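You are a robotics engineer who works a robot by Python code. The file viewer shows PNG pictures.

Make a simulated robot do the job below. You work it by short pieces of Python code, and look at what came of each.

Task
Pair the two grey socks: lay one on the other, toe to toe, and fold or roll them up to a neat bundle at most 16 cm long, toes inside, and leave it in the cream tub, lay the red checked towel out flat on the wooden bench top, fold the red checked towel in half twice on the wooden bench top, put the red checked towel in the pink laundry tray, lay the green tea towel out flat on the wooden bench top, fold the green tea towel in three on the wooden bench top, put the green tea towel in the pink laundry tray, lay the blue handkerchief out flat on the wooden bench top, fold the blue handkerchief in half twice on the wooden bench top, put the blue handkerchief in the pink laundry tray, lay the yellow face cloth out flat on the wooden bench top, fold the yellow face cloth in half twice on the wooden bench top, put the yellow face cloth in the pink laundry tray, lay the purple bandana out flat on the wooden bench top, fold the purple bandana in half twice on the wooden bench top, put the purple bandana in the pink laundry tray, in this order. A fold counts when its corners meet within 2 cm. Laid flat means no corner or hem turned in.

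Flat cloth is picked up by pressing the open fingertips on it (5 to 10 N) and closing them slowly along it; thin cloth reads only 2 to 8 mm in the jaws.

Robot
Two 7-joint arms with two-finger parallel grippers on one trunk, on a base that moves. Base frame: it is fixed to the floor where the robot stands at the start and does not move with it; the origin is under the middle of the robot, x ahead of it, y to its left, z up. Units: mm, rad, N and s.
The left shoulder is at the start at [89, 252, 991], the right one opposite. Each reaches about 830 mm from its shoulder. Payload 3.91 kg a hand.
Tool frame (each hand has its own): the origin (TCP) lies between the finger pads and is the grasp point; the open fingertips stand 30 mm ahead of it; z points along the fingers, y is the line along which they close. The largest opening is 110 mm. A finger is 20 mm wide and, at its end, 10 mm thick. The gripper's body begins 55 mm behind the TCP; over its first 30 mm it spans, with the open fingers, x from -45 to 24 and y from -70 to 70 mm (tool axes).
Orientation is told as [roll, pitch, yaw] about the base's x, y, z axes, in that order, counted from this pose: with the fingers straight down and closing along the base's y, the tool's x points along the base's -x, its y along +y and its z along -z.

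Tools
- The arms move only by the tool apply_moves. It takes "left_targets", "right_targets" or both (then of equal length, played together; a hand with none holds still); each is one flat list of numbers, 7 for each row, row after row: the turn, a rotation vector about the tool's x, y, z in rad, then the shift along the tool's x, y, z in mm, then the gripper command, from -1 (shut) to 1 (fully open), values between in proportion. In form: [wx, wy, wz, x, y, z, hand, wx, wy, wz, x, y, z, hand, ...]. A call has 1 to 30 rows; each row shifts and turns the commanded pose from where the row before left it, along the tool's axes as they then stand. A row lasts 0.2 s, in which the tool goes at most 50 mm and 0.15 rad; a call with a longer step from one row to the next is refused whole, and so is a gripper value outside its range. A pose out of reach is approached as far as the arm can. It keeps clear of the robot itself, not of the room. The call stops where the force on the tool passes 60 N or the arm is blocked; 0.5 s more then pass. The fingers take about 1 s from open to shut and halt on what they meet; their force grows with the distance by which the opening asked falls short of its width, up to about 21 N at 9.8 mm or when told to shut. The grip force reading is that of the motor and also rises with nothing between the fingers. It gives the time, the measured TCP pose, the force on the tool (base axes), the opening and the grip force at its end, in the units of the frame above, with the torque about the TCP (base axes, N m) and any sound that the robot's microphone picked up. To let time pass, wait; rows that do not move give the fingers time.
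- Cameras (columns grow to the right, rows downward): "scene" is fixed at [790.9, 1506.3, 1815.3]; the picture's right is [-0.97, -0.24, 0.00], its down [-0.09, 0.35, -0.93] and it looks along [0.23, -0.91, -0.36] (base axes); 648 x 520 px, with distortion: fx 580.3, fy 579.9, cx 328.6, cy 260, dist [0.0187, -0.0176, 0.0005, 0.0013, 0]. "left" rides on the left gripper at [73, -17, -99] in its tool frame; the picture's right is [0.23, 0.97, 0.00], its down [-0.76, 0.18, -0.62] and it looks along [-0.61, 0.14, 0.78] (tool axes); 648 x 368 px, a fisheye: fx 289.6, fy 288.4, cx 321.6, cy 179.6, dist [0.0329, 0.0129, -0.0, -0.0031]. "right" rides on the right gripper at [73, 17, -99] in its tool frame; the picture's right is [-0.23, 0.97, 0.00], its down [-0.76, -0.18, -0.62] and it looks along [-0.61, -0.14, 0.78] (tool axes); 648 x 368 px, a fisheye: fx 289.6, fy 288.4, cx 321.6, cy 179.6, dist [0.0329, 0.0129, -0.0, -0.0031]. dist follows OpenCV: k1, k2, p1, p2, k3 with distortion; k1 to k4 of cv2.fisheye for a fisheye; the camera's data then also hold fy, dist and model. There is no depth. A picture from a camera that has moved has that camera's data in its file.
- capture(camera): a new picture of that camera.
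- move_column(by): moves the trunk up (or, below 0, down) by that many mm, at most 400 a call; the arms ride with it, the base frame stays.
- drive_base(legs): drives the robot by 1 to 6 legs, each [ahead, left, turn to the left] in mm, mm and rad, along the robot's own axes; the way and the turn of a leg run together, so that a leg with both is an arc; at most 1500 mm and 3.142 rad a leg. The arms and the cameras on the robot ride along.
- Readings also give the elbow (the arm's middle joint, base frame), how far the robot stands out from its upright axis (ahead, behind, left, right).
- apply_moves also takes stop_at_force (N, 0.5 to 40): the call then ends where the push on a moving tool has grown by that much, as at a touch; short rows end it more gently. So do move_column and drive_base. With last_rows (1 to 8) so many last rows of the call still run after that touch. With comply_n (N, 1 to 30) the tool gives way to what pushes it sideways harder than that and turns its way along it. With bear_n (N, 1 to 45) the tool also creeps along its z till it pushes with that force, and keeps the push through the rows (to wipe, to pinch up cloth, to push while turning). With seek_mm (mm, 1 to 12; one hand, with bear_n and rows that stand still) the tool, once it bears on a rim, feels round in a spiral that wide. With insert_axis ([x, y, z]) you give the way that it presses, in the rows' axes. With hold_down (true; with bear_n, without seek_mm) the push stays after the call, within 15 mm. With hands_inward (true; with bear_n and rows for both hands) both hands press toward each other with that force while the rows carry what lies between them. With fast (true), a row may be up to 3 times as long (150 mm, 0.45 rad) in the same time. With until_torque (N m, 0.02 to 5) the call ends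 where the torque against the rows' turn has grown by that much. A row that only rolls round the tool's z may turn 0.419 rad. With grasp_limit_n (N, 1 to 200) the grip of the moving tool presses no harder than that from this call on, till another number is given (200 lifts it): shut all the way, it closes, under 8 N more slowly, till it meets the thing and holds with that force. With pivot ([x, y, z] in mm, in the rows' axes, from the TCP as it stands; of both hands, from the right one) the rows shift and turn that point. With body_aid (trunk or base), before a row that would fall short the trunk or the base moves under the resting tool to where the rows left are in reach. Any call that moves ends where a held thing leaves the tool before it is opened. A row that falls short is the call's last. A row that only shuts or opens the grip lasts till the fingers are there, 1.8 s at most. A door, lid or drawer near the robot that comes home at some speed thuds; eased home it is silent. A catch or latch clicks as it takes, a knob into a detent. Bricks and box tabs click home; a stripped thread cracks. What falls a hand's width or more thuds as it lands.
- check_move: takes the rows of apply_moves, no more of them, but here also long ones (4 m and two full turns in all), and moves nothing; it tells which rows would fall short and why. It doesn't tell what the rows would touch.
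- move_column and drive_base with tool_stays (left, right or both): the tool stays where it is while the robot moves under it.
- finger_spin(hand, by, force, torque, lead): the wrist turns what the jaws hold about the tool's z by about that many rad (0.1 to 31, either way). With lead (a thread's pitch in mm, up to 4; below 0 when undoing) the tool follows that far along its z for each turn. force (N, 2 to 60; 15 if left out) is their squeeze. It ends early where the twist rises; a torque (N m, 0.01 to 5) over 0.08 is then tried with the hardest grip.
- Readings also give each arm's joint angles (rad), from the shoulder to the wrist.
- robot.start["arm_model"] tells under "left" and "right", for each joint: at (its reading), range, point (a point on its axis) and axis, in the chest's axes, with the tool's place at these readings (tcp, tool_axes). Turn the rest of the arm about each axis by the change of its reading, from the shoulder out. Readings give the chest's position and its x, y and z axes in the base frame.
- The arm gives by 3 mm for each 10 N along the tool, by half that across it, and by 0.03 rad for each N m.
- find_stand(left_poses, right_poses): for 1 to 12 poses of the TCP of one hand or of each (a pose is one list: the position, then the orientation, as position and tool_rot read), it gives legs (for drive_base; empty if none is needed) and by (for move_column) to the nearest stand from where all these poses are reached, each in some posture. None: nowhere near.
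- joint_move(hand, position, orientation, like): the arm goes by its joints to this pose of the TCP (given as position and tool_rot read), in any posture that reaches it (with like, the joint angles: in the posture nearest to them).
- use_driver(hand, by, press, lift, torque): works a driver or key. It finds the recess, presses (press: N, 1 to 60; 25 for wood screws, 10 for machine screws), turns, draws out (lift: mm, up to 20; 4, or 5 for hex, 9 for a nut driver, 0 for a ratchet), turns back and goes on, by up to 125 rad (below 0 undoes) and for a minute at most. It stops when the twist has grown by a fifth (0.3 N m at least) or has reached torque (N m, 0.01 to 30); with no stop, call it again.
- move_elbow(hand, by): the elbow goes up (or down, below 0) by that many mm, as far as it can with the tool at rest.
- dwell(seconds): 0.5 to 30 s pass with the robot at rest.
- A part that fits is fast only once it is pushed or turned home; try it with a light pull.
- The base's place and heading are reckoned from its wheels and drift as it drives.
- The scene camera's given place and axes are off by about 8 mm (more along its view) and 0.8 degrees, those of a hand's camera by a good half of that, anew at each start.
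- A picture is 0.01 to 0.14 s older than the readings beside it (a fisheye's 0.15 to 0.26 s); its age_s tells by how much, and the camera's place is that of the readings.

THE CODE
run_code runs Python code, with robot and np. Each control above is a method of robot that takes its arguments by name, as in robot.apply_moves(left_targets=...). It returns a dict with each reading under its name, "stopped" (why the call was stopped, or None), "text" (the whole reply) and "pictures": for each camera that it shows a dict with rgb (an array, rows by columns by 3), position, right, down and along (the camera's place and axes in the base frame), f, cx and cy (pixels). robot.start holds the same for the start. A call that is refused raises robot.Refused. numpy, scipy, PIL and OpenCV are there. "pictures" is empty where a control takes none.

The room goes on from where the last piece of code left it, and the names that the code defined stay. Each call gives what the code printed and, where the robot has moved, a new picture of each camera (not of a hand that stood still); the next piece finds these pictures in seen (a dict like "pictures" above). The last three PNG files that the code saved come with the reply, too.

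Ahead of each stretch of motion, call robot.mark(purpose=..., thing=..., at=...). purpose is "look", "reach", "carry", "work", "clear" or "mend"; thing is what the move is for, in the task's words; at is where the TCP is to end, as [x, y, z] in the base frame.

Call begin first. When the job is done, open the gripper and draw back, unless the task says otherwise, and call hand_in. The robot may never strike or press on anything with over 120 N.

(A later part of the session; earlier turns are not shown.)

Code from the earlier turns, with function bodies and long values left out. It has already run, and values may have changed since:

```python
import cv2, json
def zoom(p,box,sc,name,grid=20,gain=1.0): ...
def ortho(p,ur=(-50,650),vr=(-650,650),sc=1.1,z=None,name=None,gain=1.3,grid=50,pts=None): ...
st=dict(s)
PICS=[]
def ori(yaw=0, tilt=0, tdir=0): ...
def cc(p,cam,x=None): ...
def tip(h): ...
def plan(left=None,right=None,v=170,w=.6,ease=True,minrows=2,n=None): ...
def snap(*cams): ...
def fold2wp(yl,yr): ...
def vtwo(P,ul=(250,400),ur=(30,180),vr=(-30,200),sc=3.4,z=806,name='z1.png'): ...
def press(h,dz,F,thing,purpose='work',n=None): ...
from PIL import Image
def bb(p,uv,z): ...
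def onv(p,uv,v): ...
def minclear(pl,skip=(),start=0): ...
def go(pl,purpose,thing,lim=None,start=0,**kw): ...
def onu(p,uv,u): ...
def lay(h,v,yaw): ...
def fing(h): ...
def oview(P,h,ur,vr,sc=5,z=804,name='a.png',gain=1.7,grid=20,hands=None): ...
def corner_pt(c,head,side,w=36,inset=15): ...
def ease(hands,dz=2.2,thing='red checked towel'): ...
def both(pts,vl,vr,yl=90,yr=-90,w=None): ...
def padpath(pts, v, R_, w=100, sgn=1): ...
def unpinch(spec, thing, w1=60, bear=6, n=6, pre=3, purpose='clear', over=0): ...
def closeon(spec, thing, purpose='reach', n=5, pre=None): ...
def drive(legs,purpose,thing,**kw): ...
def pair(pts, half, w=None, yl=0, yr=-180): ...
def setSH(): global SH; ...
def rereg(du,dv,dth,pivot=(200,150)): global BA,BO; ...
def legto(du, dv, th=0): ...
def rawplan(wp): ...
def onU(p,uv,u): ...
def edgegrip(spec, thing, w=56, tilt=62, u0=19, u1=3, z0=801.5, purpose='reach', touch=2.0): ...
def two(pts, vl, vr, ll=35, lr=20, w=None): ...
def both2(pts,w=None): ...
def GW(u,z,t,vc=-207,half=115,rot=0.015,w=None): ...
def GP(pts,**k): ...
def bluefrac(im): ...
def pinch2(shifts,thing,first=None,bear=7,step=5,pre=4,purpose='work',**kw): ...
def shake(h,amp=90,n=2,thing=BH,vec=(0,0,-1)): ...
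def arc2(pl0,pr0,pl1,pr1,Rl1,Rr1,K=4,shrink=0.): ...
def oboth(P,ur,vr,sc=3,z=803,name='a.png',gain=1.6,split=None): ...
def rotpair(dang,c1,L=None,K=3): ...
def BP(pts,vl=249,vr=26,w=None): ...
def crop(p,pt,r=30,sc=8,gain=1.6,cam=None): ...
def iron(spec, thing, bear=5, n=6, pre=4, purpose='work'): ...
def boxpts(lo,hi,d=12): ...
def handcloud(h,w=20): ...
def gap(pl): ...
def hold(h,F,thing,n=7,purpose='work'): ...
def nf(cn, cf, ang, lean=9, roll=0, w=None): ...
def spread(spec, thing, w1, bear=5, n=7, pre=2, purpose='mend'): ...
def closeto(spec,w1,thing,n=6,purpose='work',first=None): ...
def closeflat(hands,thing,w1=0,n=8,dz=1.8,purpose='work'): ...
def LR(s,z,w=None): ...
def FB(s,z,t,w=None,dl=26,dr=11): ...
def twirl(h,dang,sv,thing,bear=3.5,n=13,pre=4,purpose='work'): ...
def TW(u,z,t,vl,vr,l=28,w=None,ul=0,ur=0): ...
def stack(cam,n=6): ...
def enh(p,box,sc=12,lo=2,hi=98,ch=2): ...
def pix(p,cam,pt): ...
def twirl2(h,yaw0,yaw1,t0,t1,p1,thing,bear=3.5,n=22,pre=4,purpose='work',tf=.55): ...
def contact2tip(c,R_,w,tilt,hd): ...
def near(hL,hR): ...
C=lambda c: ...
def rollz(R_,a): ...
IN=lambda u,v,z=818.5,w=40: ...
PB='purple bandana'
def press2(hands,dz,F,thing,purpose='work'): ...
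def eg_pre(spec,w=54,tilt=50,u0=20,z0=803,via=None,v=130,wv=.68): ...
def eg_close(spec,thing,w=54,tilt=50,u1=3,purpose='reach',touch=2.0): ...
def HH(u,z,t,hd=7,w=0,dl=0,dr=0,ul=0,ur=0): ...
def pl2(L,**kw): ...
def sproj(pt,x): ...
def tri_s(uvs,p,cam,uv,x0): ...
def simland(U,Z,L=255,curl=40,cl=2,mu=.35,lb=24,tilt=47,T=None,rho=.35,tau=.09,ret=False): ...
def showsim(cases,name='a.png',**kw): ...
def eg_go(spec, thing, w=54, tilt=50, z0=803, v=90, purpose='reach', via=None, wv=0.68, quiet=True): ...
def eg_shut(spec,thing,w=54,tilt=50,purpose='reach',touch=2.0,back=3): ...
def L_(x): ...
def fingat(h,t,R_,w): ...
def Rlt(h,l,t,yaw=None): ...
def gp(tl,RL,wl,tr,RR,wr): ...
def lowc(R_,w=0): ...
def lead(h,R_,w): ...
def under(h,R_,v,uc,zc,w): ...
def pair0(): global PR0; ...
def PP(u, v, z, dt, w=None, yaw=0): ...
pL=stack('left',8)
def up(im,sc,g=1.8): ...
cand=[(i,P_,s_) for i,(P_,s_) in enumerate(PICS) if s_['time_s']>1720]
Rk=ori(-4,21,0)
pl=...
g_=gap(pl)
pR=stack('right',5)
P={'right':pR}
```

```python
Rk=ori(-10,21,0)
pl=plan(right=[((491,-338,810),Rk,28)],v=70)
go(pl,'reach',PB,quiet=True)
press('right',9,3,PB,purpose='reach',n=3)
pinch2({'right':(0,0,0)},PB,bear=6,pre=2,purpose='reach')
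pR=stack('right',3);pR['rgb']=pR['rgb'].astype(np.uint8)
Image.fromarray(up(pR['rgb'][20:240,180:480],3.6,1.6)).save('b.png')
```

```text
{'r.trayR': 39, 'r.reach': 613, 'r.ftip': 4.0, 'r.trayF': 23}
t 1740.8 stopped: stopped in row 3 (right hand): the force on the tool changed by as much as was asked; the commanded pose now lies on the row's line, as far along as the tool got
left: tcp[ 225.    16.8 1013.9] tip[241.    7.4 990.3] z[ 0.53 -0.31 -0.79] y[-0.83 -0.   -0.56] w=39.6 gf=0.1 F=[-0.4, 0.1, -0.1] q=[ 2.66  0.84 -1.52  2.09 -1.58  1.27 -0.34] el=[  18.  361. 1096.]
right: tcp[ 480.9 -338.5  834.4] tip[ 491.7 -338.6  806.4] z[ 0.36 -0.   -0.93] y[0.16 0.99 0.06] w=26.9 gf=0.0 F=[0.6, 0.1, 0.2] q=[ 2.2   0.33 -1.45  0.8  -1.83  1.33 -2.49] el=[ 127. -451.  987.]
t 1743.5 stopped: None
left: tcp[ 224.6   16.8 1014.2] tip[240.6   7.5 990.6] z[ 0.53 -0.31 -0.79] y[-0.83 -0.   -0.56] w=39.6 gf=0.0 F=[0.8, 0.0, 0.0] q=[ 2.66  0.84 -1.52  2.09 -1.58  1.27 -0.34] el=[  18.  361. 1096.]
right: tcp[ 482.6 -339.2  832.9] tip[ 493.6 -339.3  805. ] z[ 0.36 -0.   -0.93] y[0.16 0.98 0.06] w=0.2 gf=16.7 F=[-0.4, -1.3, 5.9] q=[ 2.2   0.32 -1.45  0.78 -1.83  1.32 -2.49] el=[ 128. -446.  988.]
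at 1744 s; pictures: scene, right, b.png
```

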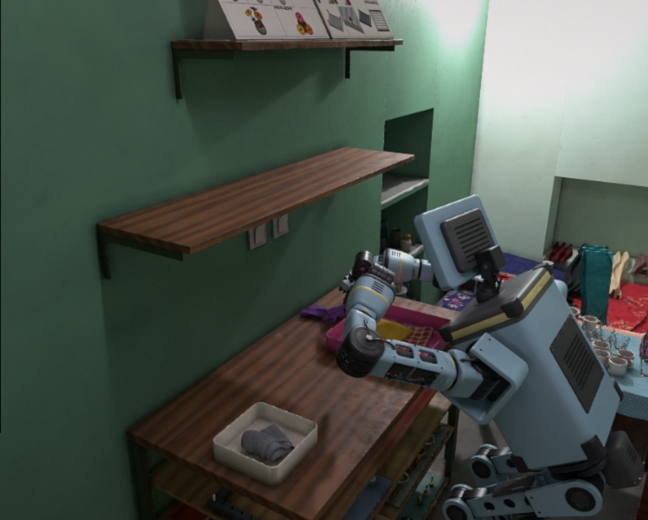

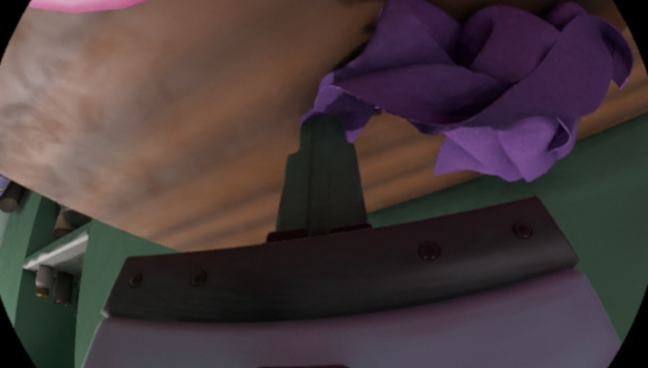

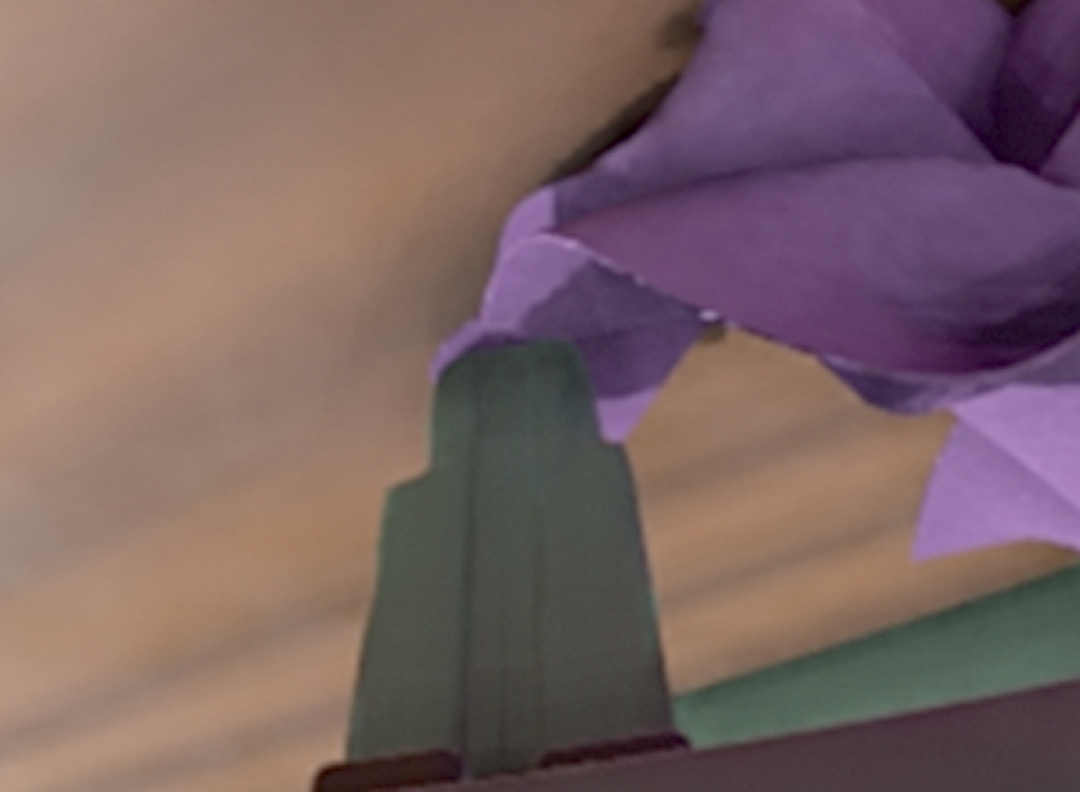

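```python
Rk=ori(-10,20,-10)
pl=plan(right=[((492,-336,816),None,10),((490,-323,822),Rk,38),((490,-323,811),Rk,38)],v=60)
go(pl,'mend',PB)
press('right',9,3,PB,purpose='mend',n=3)
pR=stack('right',3);pR['rgb']=pR['rgb'].astype(np.uint8)
Image.fromarray(up(pR['rgb'][20:240,180:480],3.6,1.6)).save('b.png');print(st['right_ft_torque'])
oview({'right':pR},'right',(420,620),(-400,-200),sc=4.4,z=803,name='a.png')
```

```text
{'r.trayR': 37, 'r.reach': 619, 'r.ftip': 3.5, 'r.trayF': 21}
rows 5
t 1744.9 stopped: None
left: tcp[ 225.1   16.7 1014. ] tip[241.1   7.4 990.4] z[ 0.53 -0.31 -0.79] y[-0.83 -0.   -0.56] w=39.6 gf=0.0 F=[0.5, 0.0, -0.2] q=[ 2.66  0.84 -1.52  2.09 -1.58  1.27 -0.34] el=[  18.  361. 1096.]
right: tcp[ 480.2 -319.5  835. ] tip[ 490.1 -321.2  806.7] z[ 0.33 -0.06 -0.94] y[0.17 0.99 0.  ] w=38.5 gf=0.1 F=[-0.2, -0.5, 0.3] q=[ 2.22  0.25 -1.48  0.74 -1.85  1.37 -2.47] el=[ 131. -422.  994.]
t 1746.1 stopped: stopped in row 3 (right hand): the force on the tool changed by as much as was asked; the commanded pose now lies on the row's line, as far along as the tool got
left: tcp[ 225.    16.8 1014. ] tip[241.    7.5 990.4] z[ 0.53 -0.31 -0.79] y[-0.83 -0.   -0.56] w=39.6 gf=0.0 F=[-0.5, 0.2, -0.6] q=[ 2.66  0.84 -1.52  2.09 -1.58  1.27 -0.34] el=[  18.  361. 1096.]
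right: tcp[ 480.5 -319.3  834.2] tip[ 490.4 -321.1  805.9] z[ 0.33 -0.06 -0.94] y[0.17 0.99 0.  ] w=38.5 gf=0.1 F=[0.3, -0.3, 0.7] q=[ 2.22  0.25 -1.48  0.74 -1.85  1.37 -2.47] el=[ 132. -425.  990.]
[-0.01, -0.04, -0.01]
at 1746 s; pictures: scene, right, b.png, a.png
```

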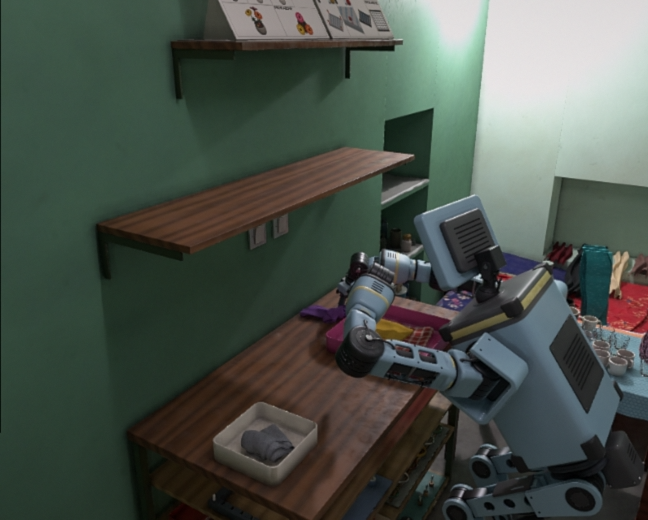

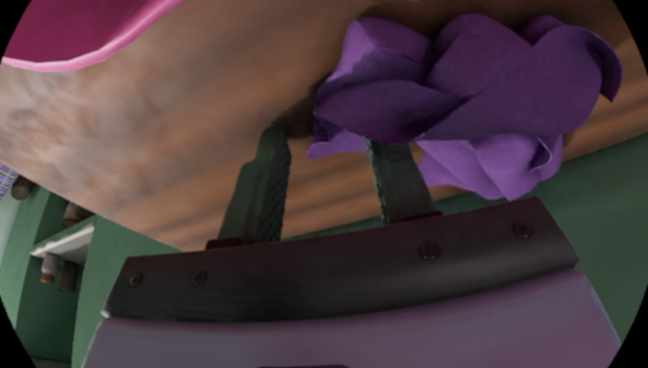

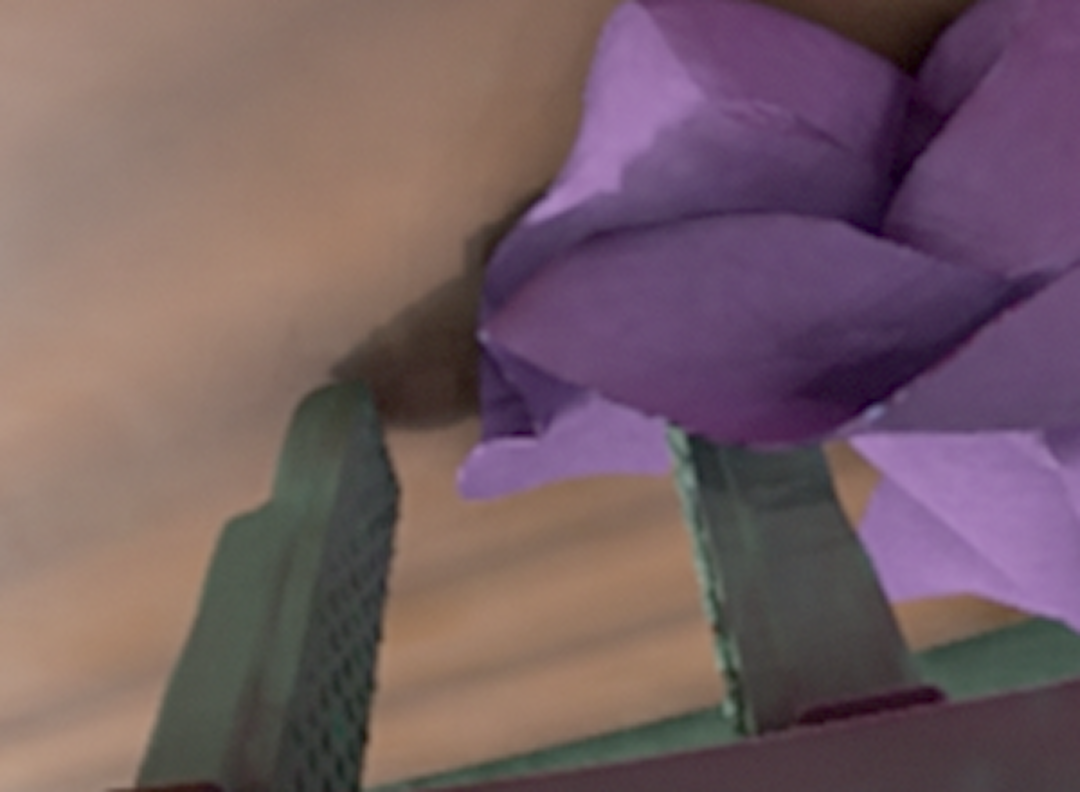

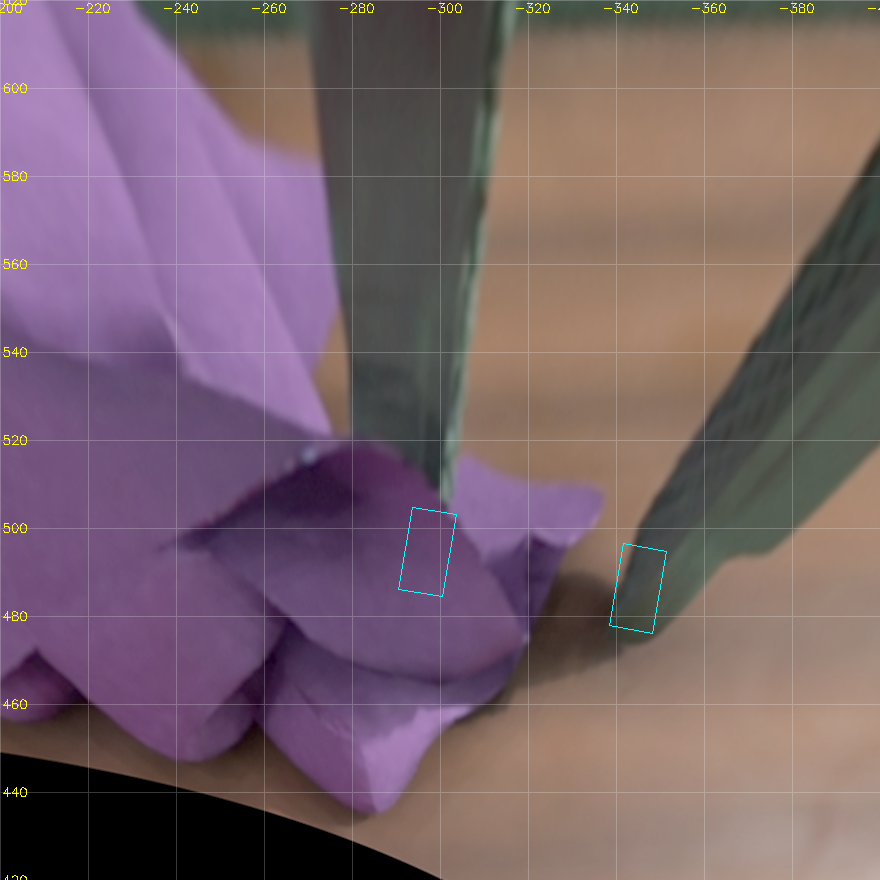

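```python
pinch2({'right':(0,2,0)},PB,bear=6,pre=2,purpose='mend')
pR=stack('right',3);pR['rgb']=pR['rgb'].astype(np.uint8)
Image.fromarray(up(pR['rgb'][20:240,180:480],3.6,1.6)).save('b.png')
```

```text
t 1754.3 stopped: None
left: tcp[ 224.6   16.9 1014.3] tip[240.5   7.6 990.7] z[ 0.53 -0.31 -0.79] y[-0.83 -0.   -0.56] w=39.6 gf=0.0 F=[0.2, 0.2, -0.4] q=[ 2.66  0.84 -1.52  2.09 -1.58  1.27 -0.34] el=[  18.  361. 1096.]
right: tcp[ 480.6 -318.2  834.9] tip[ 490.8 -319.9  806.7] z[ 0.34 -0.06 -0.94] y[0.17 0.98 0.  ] w=2.6 gf=6.0 F=[-1.6, 1.5, 6.5] q=[ 2.22  0.24 -1.48  0.72 -1.85  1.36 -2.47] el=[ 132. -421.  993.]
at 1754 s; pictures: scene, right, b.png
```

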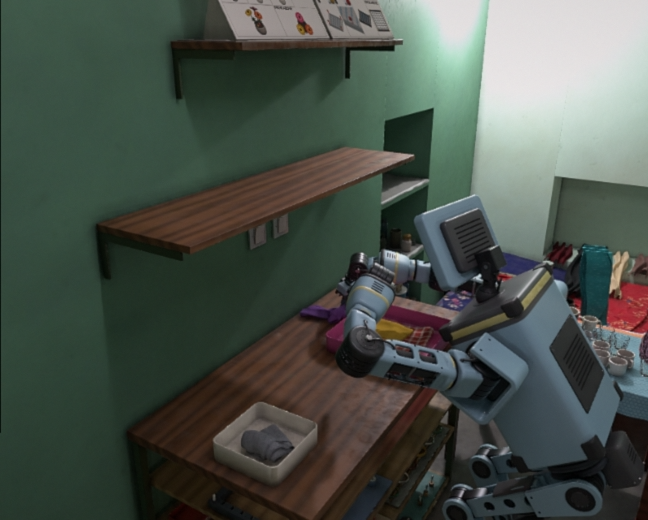

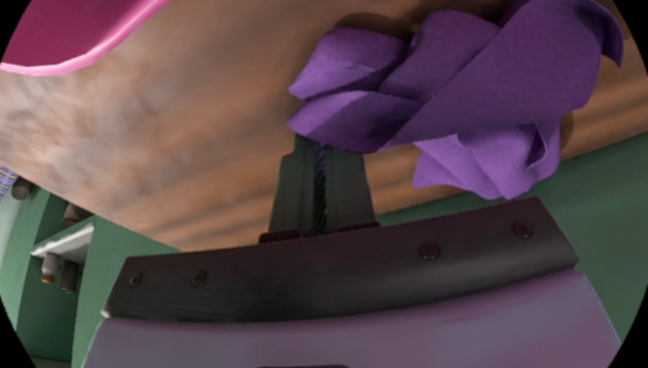

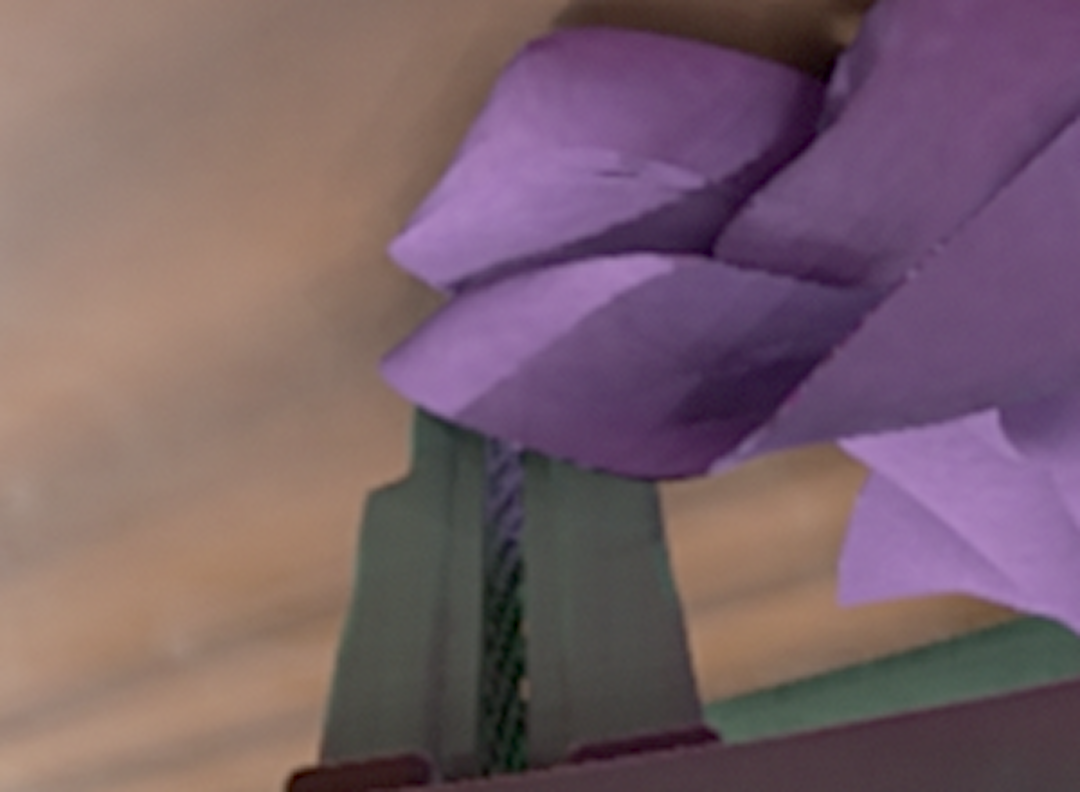

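```python
pl=plan(right=[((493,-316,835),ori(-10,22,-8),0),((500,-285,950),ori(-14,40,0),0),((500,-240,1085),ori(-18,55,6),0)],v=170,w=.6)
g_=gap(pl);print(g_,minclear(pl));assert min(g_)>15
go(pl,'carry',PB)
P=snap()
zoom(stack('scene',3),(270,200,420,380),5,'c.png',gain=1.6,grid=10)
Image.fromarray(up(P['right']['rgb'][0:240,140:480],3,1.6)).save('b.png')
```

```text
[262, 254, 242, 230, 218, 209, 202, 185, 171, 161, 158] {('right', 'reach'): 618, ('right', 'ftip'): 10.6, ('right', 'trayR'): 47, ('right', 'trayF'): 26}
{'r.reach': 618, 'r.ftip': 10.6, 'r.trayR': 47, 'r.trayF': 26}
rows 11
t 1757.0 stopped: None
left: tcp[ 225.1   16.7 1013.9] tip[241.1   7.4 990.3] z[ 0.53 -0.31 -0.79] y[-0.83 -0.   -0.56] w=39.6 gf=0.1 F=[0.2, 0.1, 0.2] q=[ 2.66  0.84 -1.52  2.09 -1.58  1.27 -0.34] el=[  18.  361. 1096.]
right: tcp[ 478.  -242.7 1096.5] tip[ 502.3 -240.  1079.1] z[ 0.81  0.09 -0.58] y[0.14 0.93 0.33] w=2.2 gf=6.2 F=[-1.3, -0.1, -1.0] q=[ 2.5   0.32 -1.37  1.09 -2.05  1.22 -2.01] el=[ 110. -450. 1090.]
at 1758 s; pictures: scene, right, c.png, b.png
```

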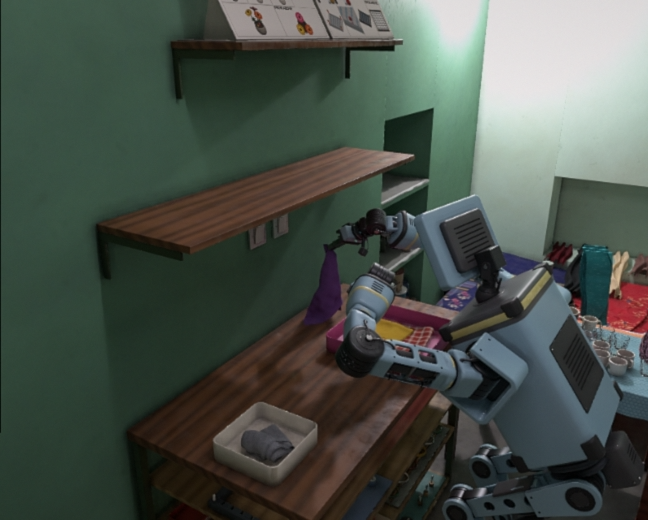

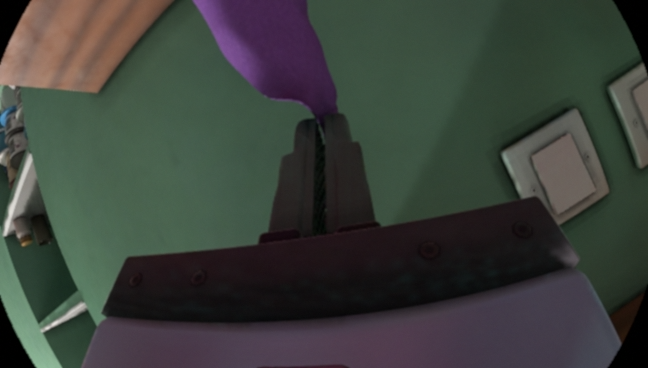

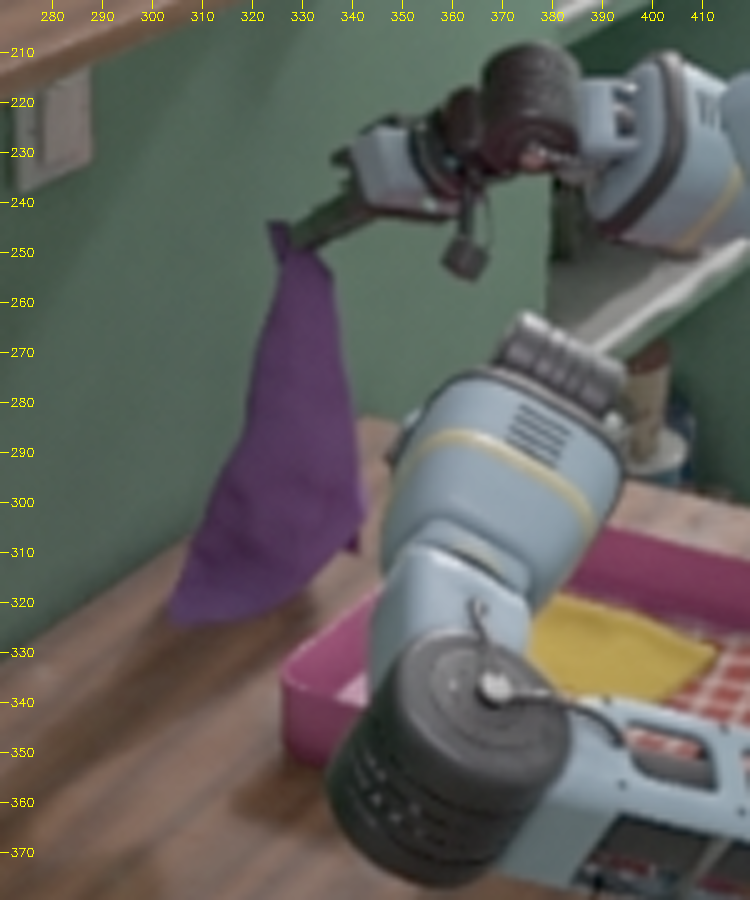

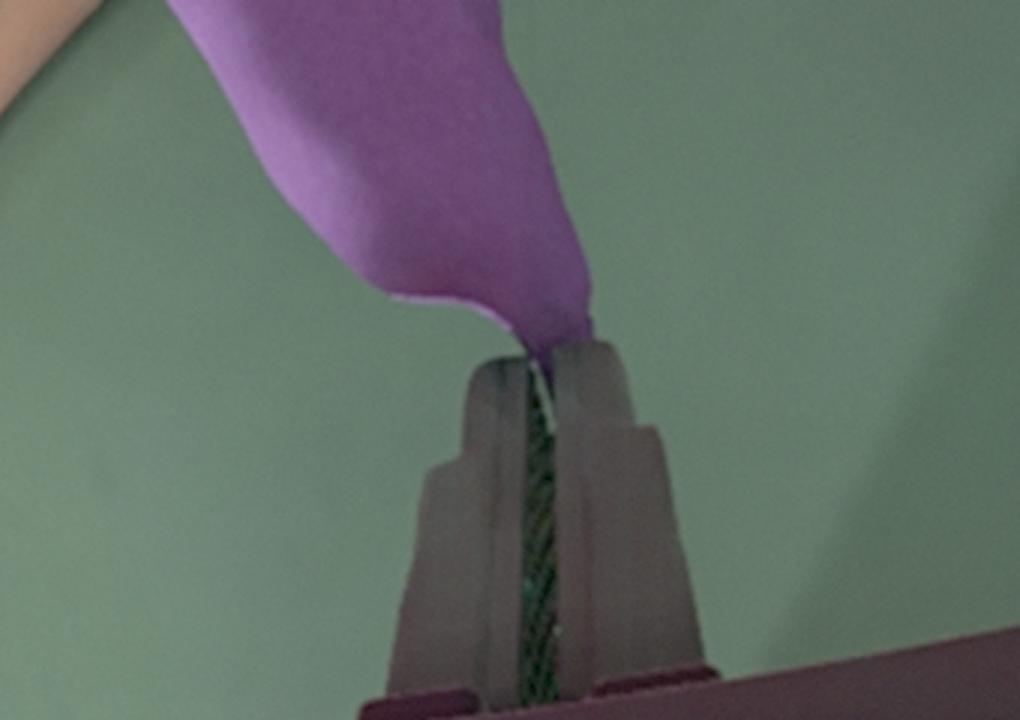

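```python
drive([legto(-20,0)],'carry',PB)
P=snap()
pS=stack('scene',8);pS['rgb']=pS['rgb'].astype(np.uint8)
zoom(pS,(240,220,380,400),5,'c.png',gain=1.9,grid=10)
Image.fromarray(up(P['right']['rgb'][0:240,140:480],3,1.6)).save('b.png')
print(pix(pS,'scene',tip('right')))
```

```text
base offset [-16.4  -6.5] heading 0.008 dz -5
t 1761.4 stopped: None
left: tcp[ 217.1  289.2 1013.2] tip[233.2 279.9 989.6] z[ 0.54 -0.31 -0.79] y[-0.83 -0.01 -0.56] w=39.6 gf=0.1 F=[-0.1, -0.6, 0.2] q=[ 2.66  0.84 -1.52  2.09 -1.58  1.27 -0.34] el=[   5.  630. 1094.]
right: tcp[ 470.6   30.4 1096.9] tip[ 494.9   33.2 1079.5] z[ 0.81  0.09 -0.58] y[0.13 0.94 0.33] w=2.2 gf=5.9 F=[-0.2, -0.6, 0.1] q=[ 2.5   0.32 -1.37  1.09 -2.06  1.22 -2.01] el=[ 106. -180. 1088.]
[265.74247991 283.51686575]
at 1763 s; pictures: scene, right, left, c.png, b.png
```

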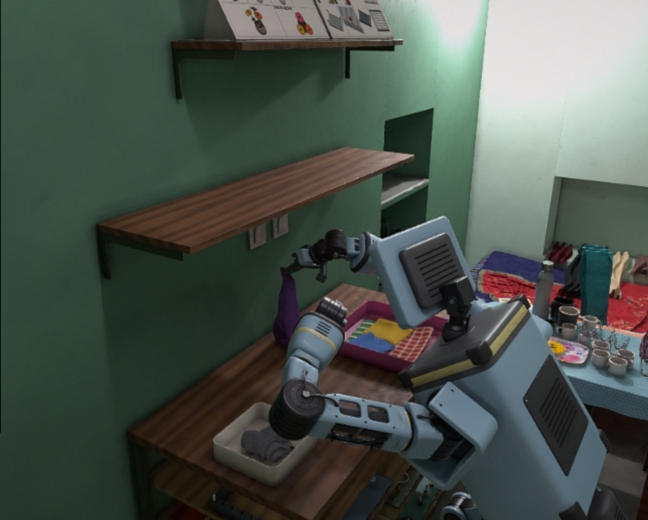

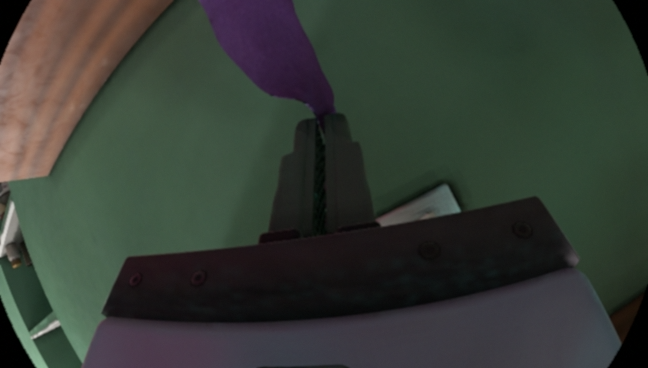

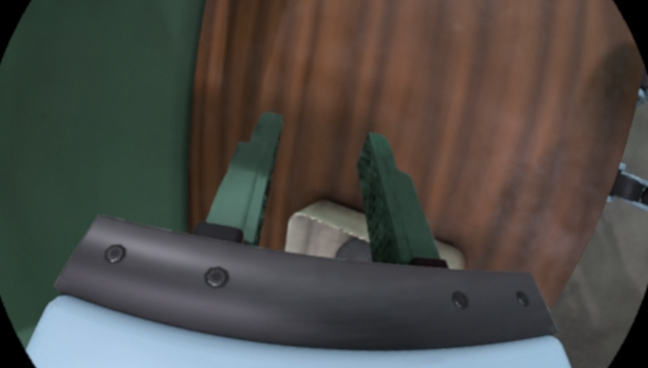

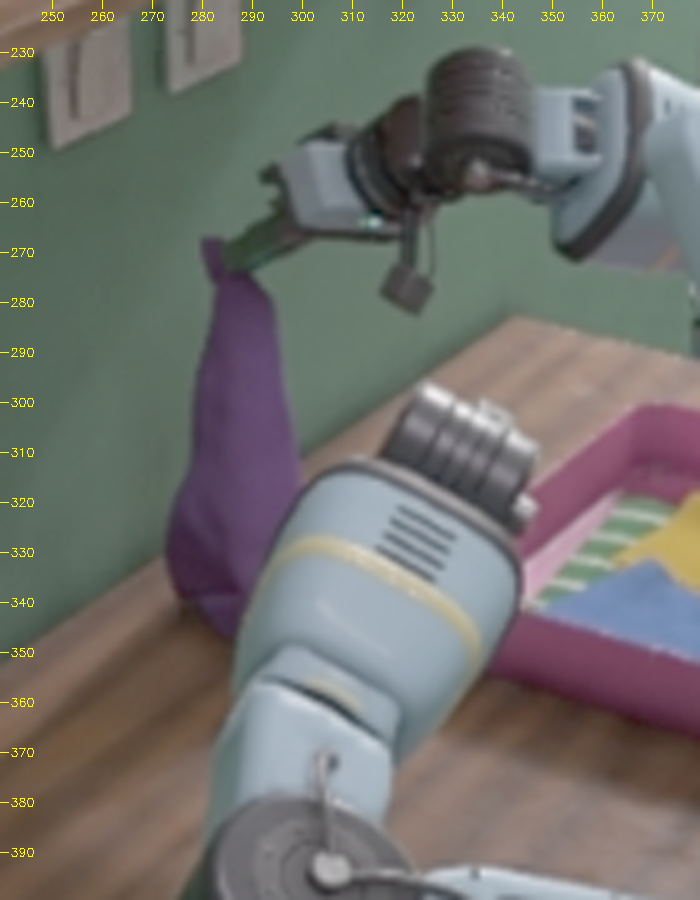

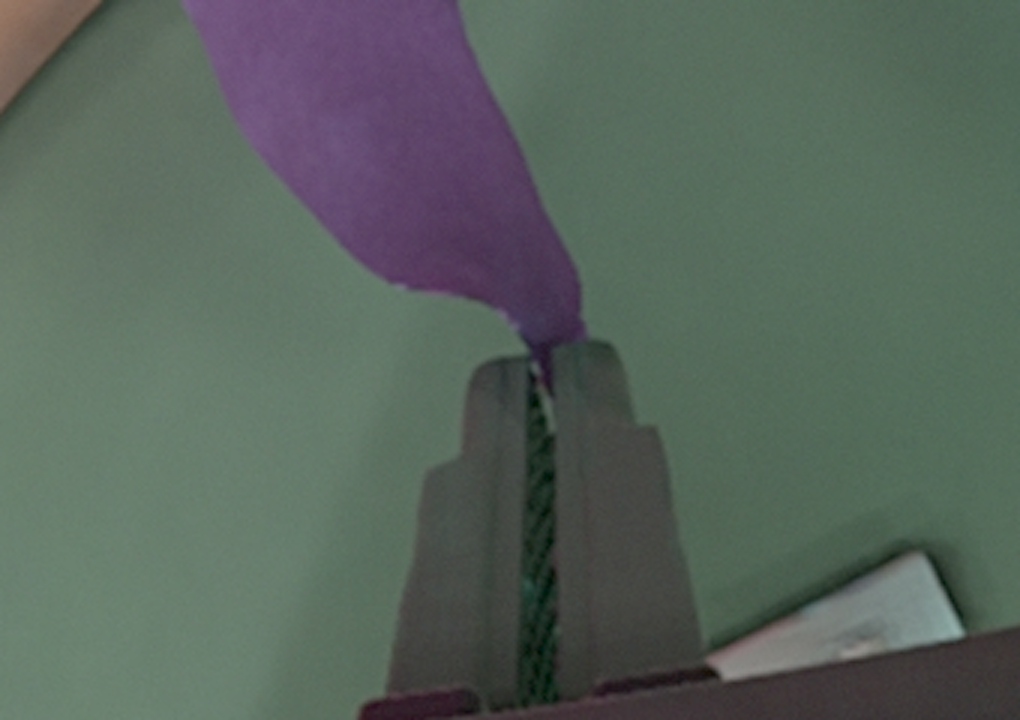

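```python
pl=plan(right=[((482,120,1085),ori(-8,55,14),0),((450,205,1085),ori(0,54,24),0)],left=[((215,330,975),ori(35,26,-25),40),((190,360,950),ori(-22,24,-24),40)],v=150,w=.7)
g_=gap(pl);print(g_,minclear(pl));assert min(g_)>25
go(pl,'carry',PB)
P=snap()
pS=stack('scene',8);pS['rgb']=pS['rgb'].astype(np.uint8)
zoom(pS,(210,240,380,420),5,'c.png',gain=1.9,grid=10)
Image.fromarray(up(P['left']['rgb'][0:250,100:560],2.6,1.7)).save('b.png')
```

```text
[160, 159, 160, 163, 162, 158, 155, 152, 146, 138, 133, 131, 130, 133, 136, 137] {('left', 'reach'): 384, ('right', 'reach'): 592}
{'l.reach': 384, 'r.reach': 592}
rows 16
t 1766.2 stopped: None
left: tcp[177.9 366.7 977.6] tip[189.1 361.6 950.2] z[ 0.37 -0.17 -0.91] y[ 0.38  0.92 -0.02] w=39.6 gf=0.2 F=[0.4, 0.6, -0.2] q=[ 2.62  1.   -1.48  2.15 -1.44  1.49 -2.35] el=[ -25.  666. 1072.]
right: tcp[ 427.6  192.8 1101.8] tip[ 449.8  202.7 1084.3] z[ 0.74  0.33 -0.58] y[-0.15  0.93  0.33] w=2.2 gf=5.7 F=[-0.5, -0.4, 0.0] q=[ 2.52  0.06 -1.32  1.   -1.96  1.16 -2.12] el=[ 109.  -96. 1095.]
at 1766 s; pictures: scene, right, left, c.png, b.png
```

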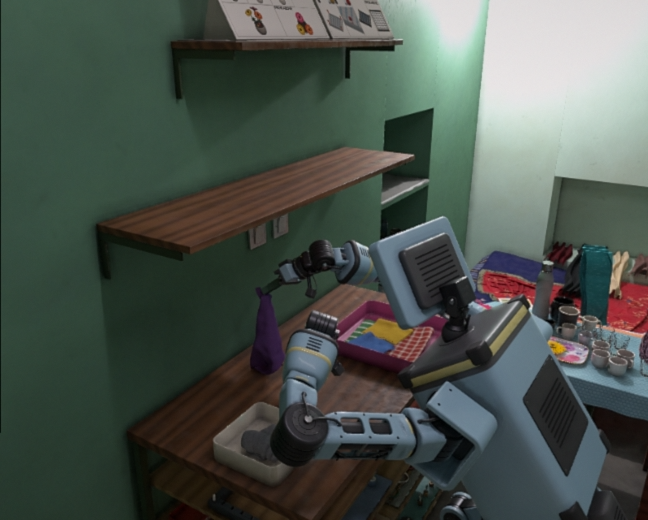

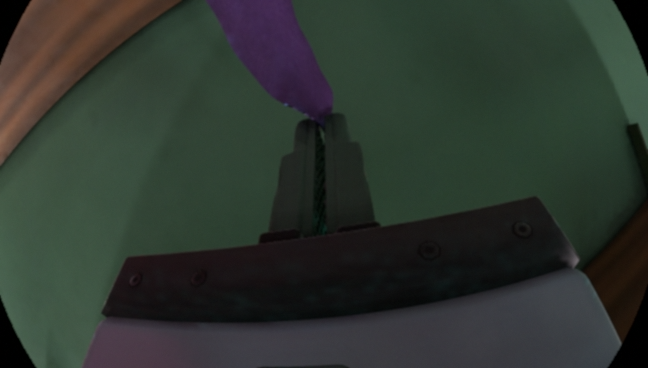

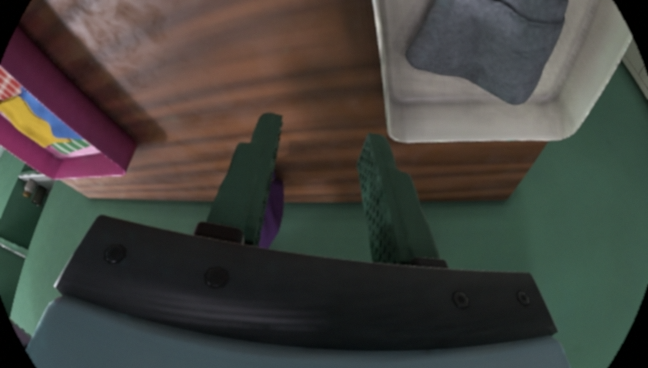

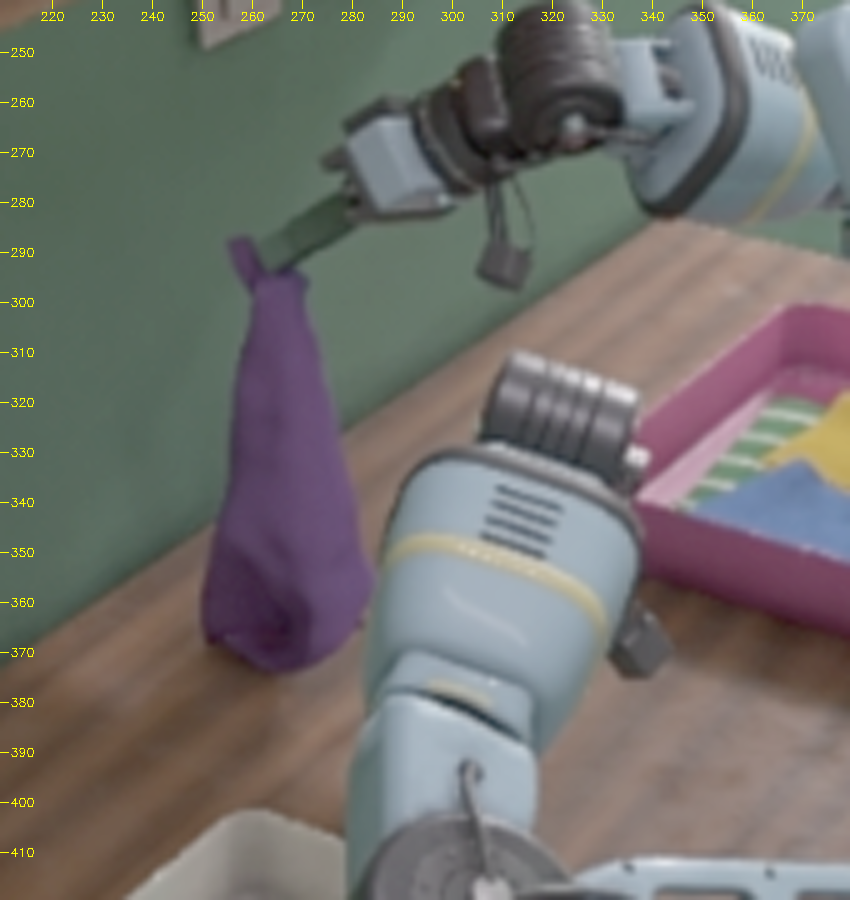

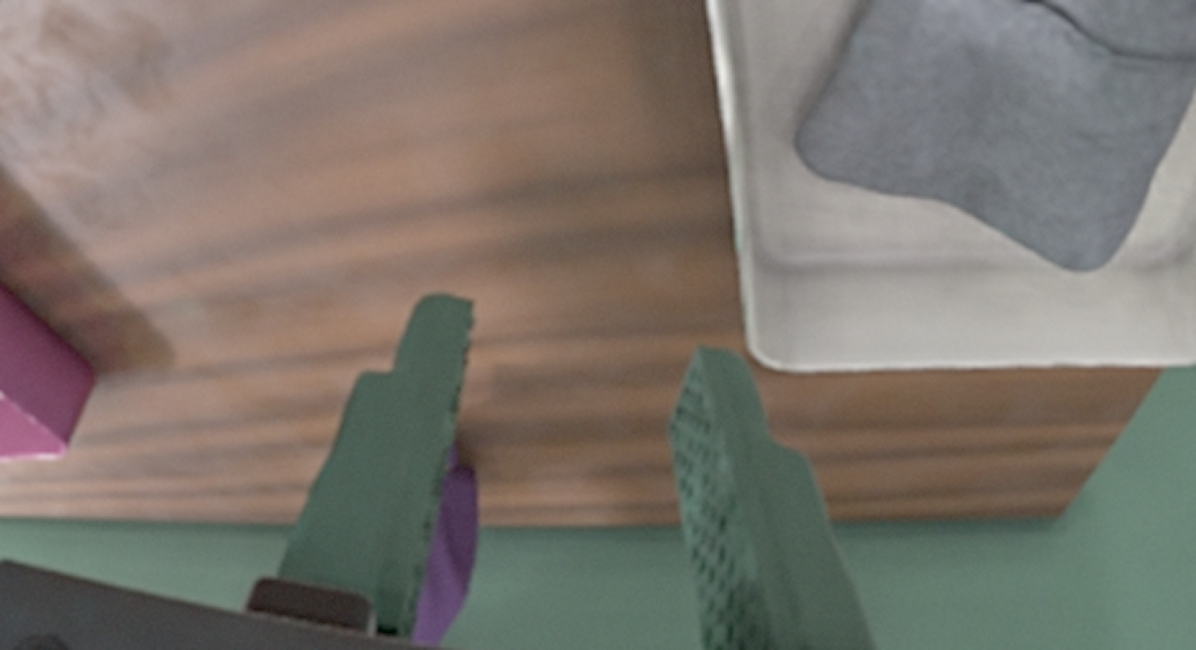

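```python
pl=plan(right=[((370,175,1060),ori(-12,46,14),0),((275,125,985),ori(-25,36,10),0)],left=[((200,345,955),ori(-22,22,-28),60),((215,330,960),ori(-22,18,-32),84)],v=150,w=.6)
g_=gap(pl);print(g_,minclear(pl));assert min(g_)>25
go(pl,'work',PB,quiet=True)
drive([legto(-135,0)],'work',PB)
pl=plan(right=[((105,90,900),ori(-35,28,10),0),((70,62,838),ori(-45,22,10),0)],v=150,w=.6)
g_=gap(pl);print(g_,minclear(pl));assert min(g_)>25
go(pl,'work',PB)
P=snap()
pS=stack('scene',8);pS['rgb']=pS['rgb'].astype(np.uint8)
zoom(pS,(230,320,420,440),6,'c.png',gain=1.9,grid=10)
Image.fromarray(up(P['left']['rgb'][0:250,60:520],2.6,1.7)).save('b.png')
oview(P,'left',(0,560),(-60,360),sc=1.8,z=808,name='a.png')
```

```text
[132, 111, 87, 67, 51, 46, 55, 63, 66] {('left', 'reach'): 409, ('right', 'reach'): 585}
{'l.reach': 409, 'r.reach': 585}
base offset [-134.6    1.4] heading 0.0 dz -7
t 1770.5 stopped: None
left: tcp[ 93.  335.7 988.7] tip[100.7 330.9 960.1] z[ 0.26 -0.16 -0.95] y[ 0.39  0.92 -0.05] w=83.8 gf=0.1 F=[0.3, 0.2, -0.4] q=[ 2.62  0.82 -1.51  1.94 -1.34  1.55 -2.38] el=[ -95.  629. 1085.]
right: tcp[ 142.3  127.2 1011.8] tip[159.6 130.2 987.5] z[ 0.58  0.1  -0.81] y[0.32 0.88 0.34] w=2.2 gf=5.3 F=[1.0, -0.7, 0.6] q=[ 2.48  0.35 -1.34  1.79 -1.85  1.65 -1.29] el=[ -13. -185. 1080.]
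[64, 73, 88, 103, 113, 122, 130, 133] {('right', 'reach'): 446, ('right', 'ftip'): 31.8, ('right', 'trayN'): 47, ('right', 'trayL'): 47}
{'r.reach': 446, 'r.ftip': 31.8, 'r.trayN': 47, 'r.trayL': 47}
rows 8
t 1773.6 stopped: None
left: tcp[ 93.  335.7 988.4] tip[100.7 330.9 959.8] z[ 0.26 -0.16 -0.95] y[ 0.39  0.92 -0.05] w=83.8 gf=0.1 F=[0.4, 0.0, -0.7] q=[ 2.62  0.82 -1.51  1.94 -1.34  1.55 -2.38] el=[ -95.  629. 1085.]
right: tcp[ 61.3  57.8 865.9] tip[ 72.3  59.7 838.1] z[ 0.37  0.06 -0.93] y[0.65 0.7  0.3 ] w=2.2 gf=5.5 F=[-0.1, 0.6, -0.2] q=[ 2.21  0.59 -1.39  2.18 -1.84  1.66 -0.8 ] el=[ -29. -259.  992.]
at 1774 s; pictures: scene, right, left, c.png, b.png, a.png
```

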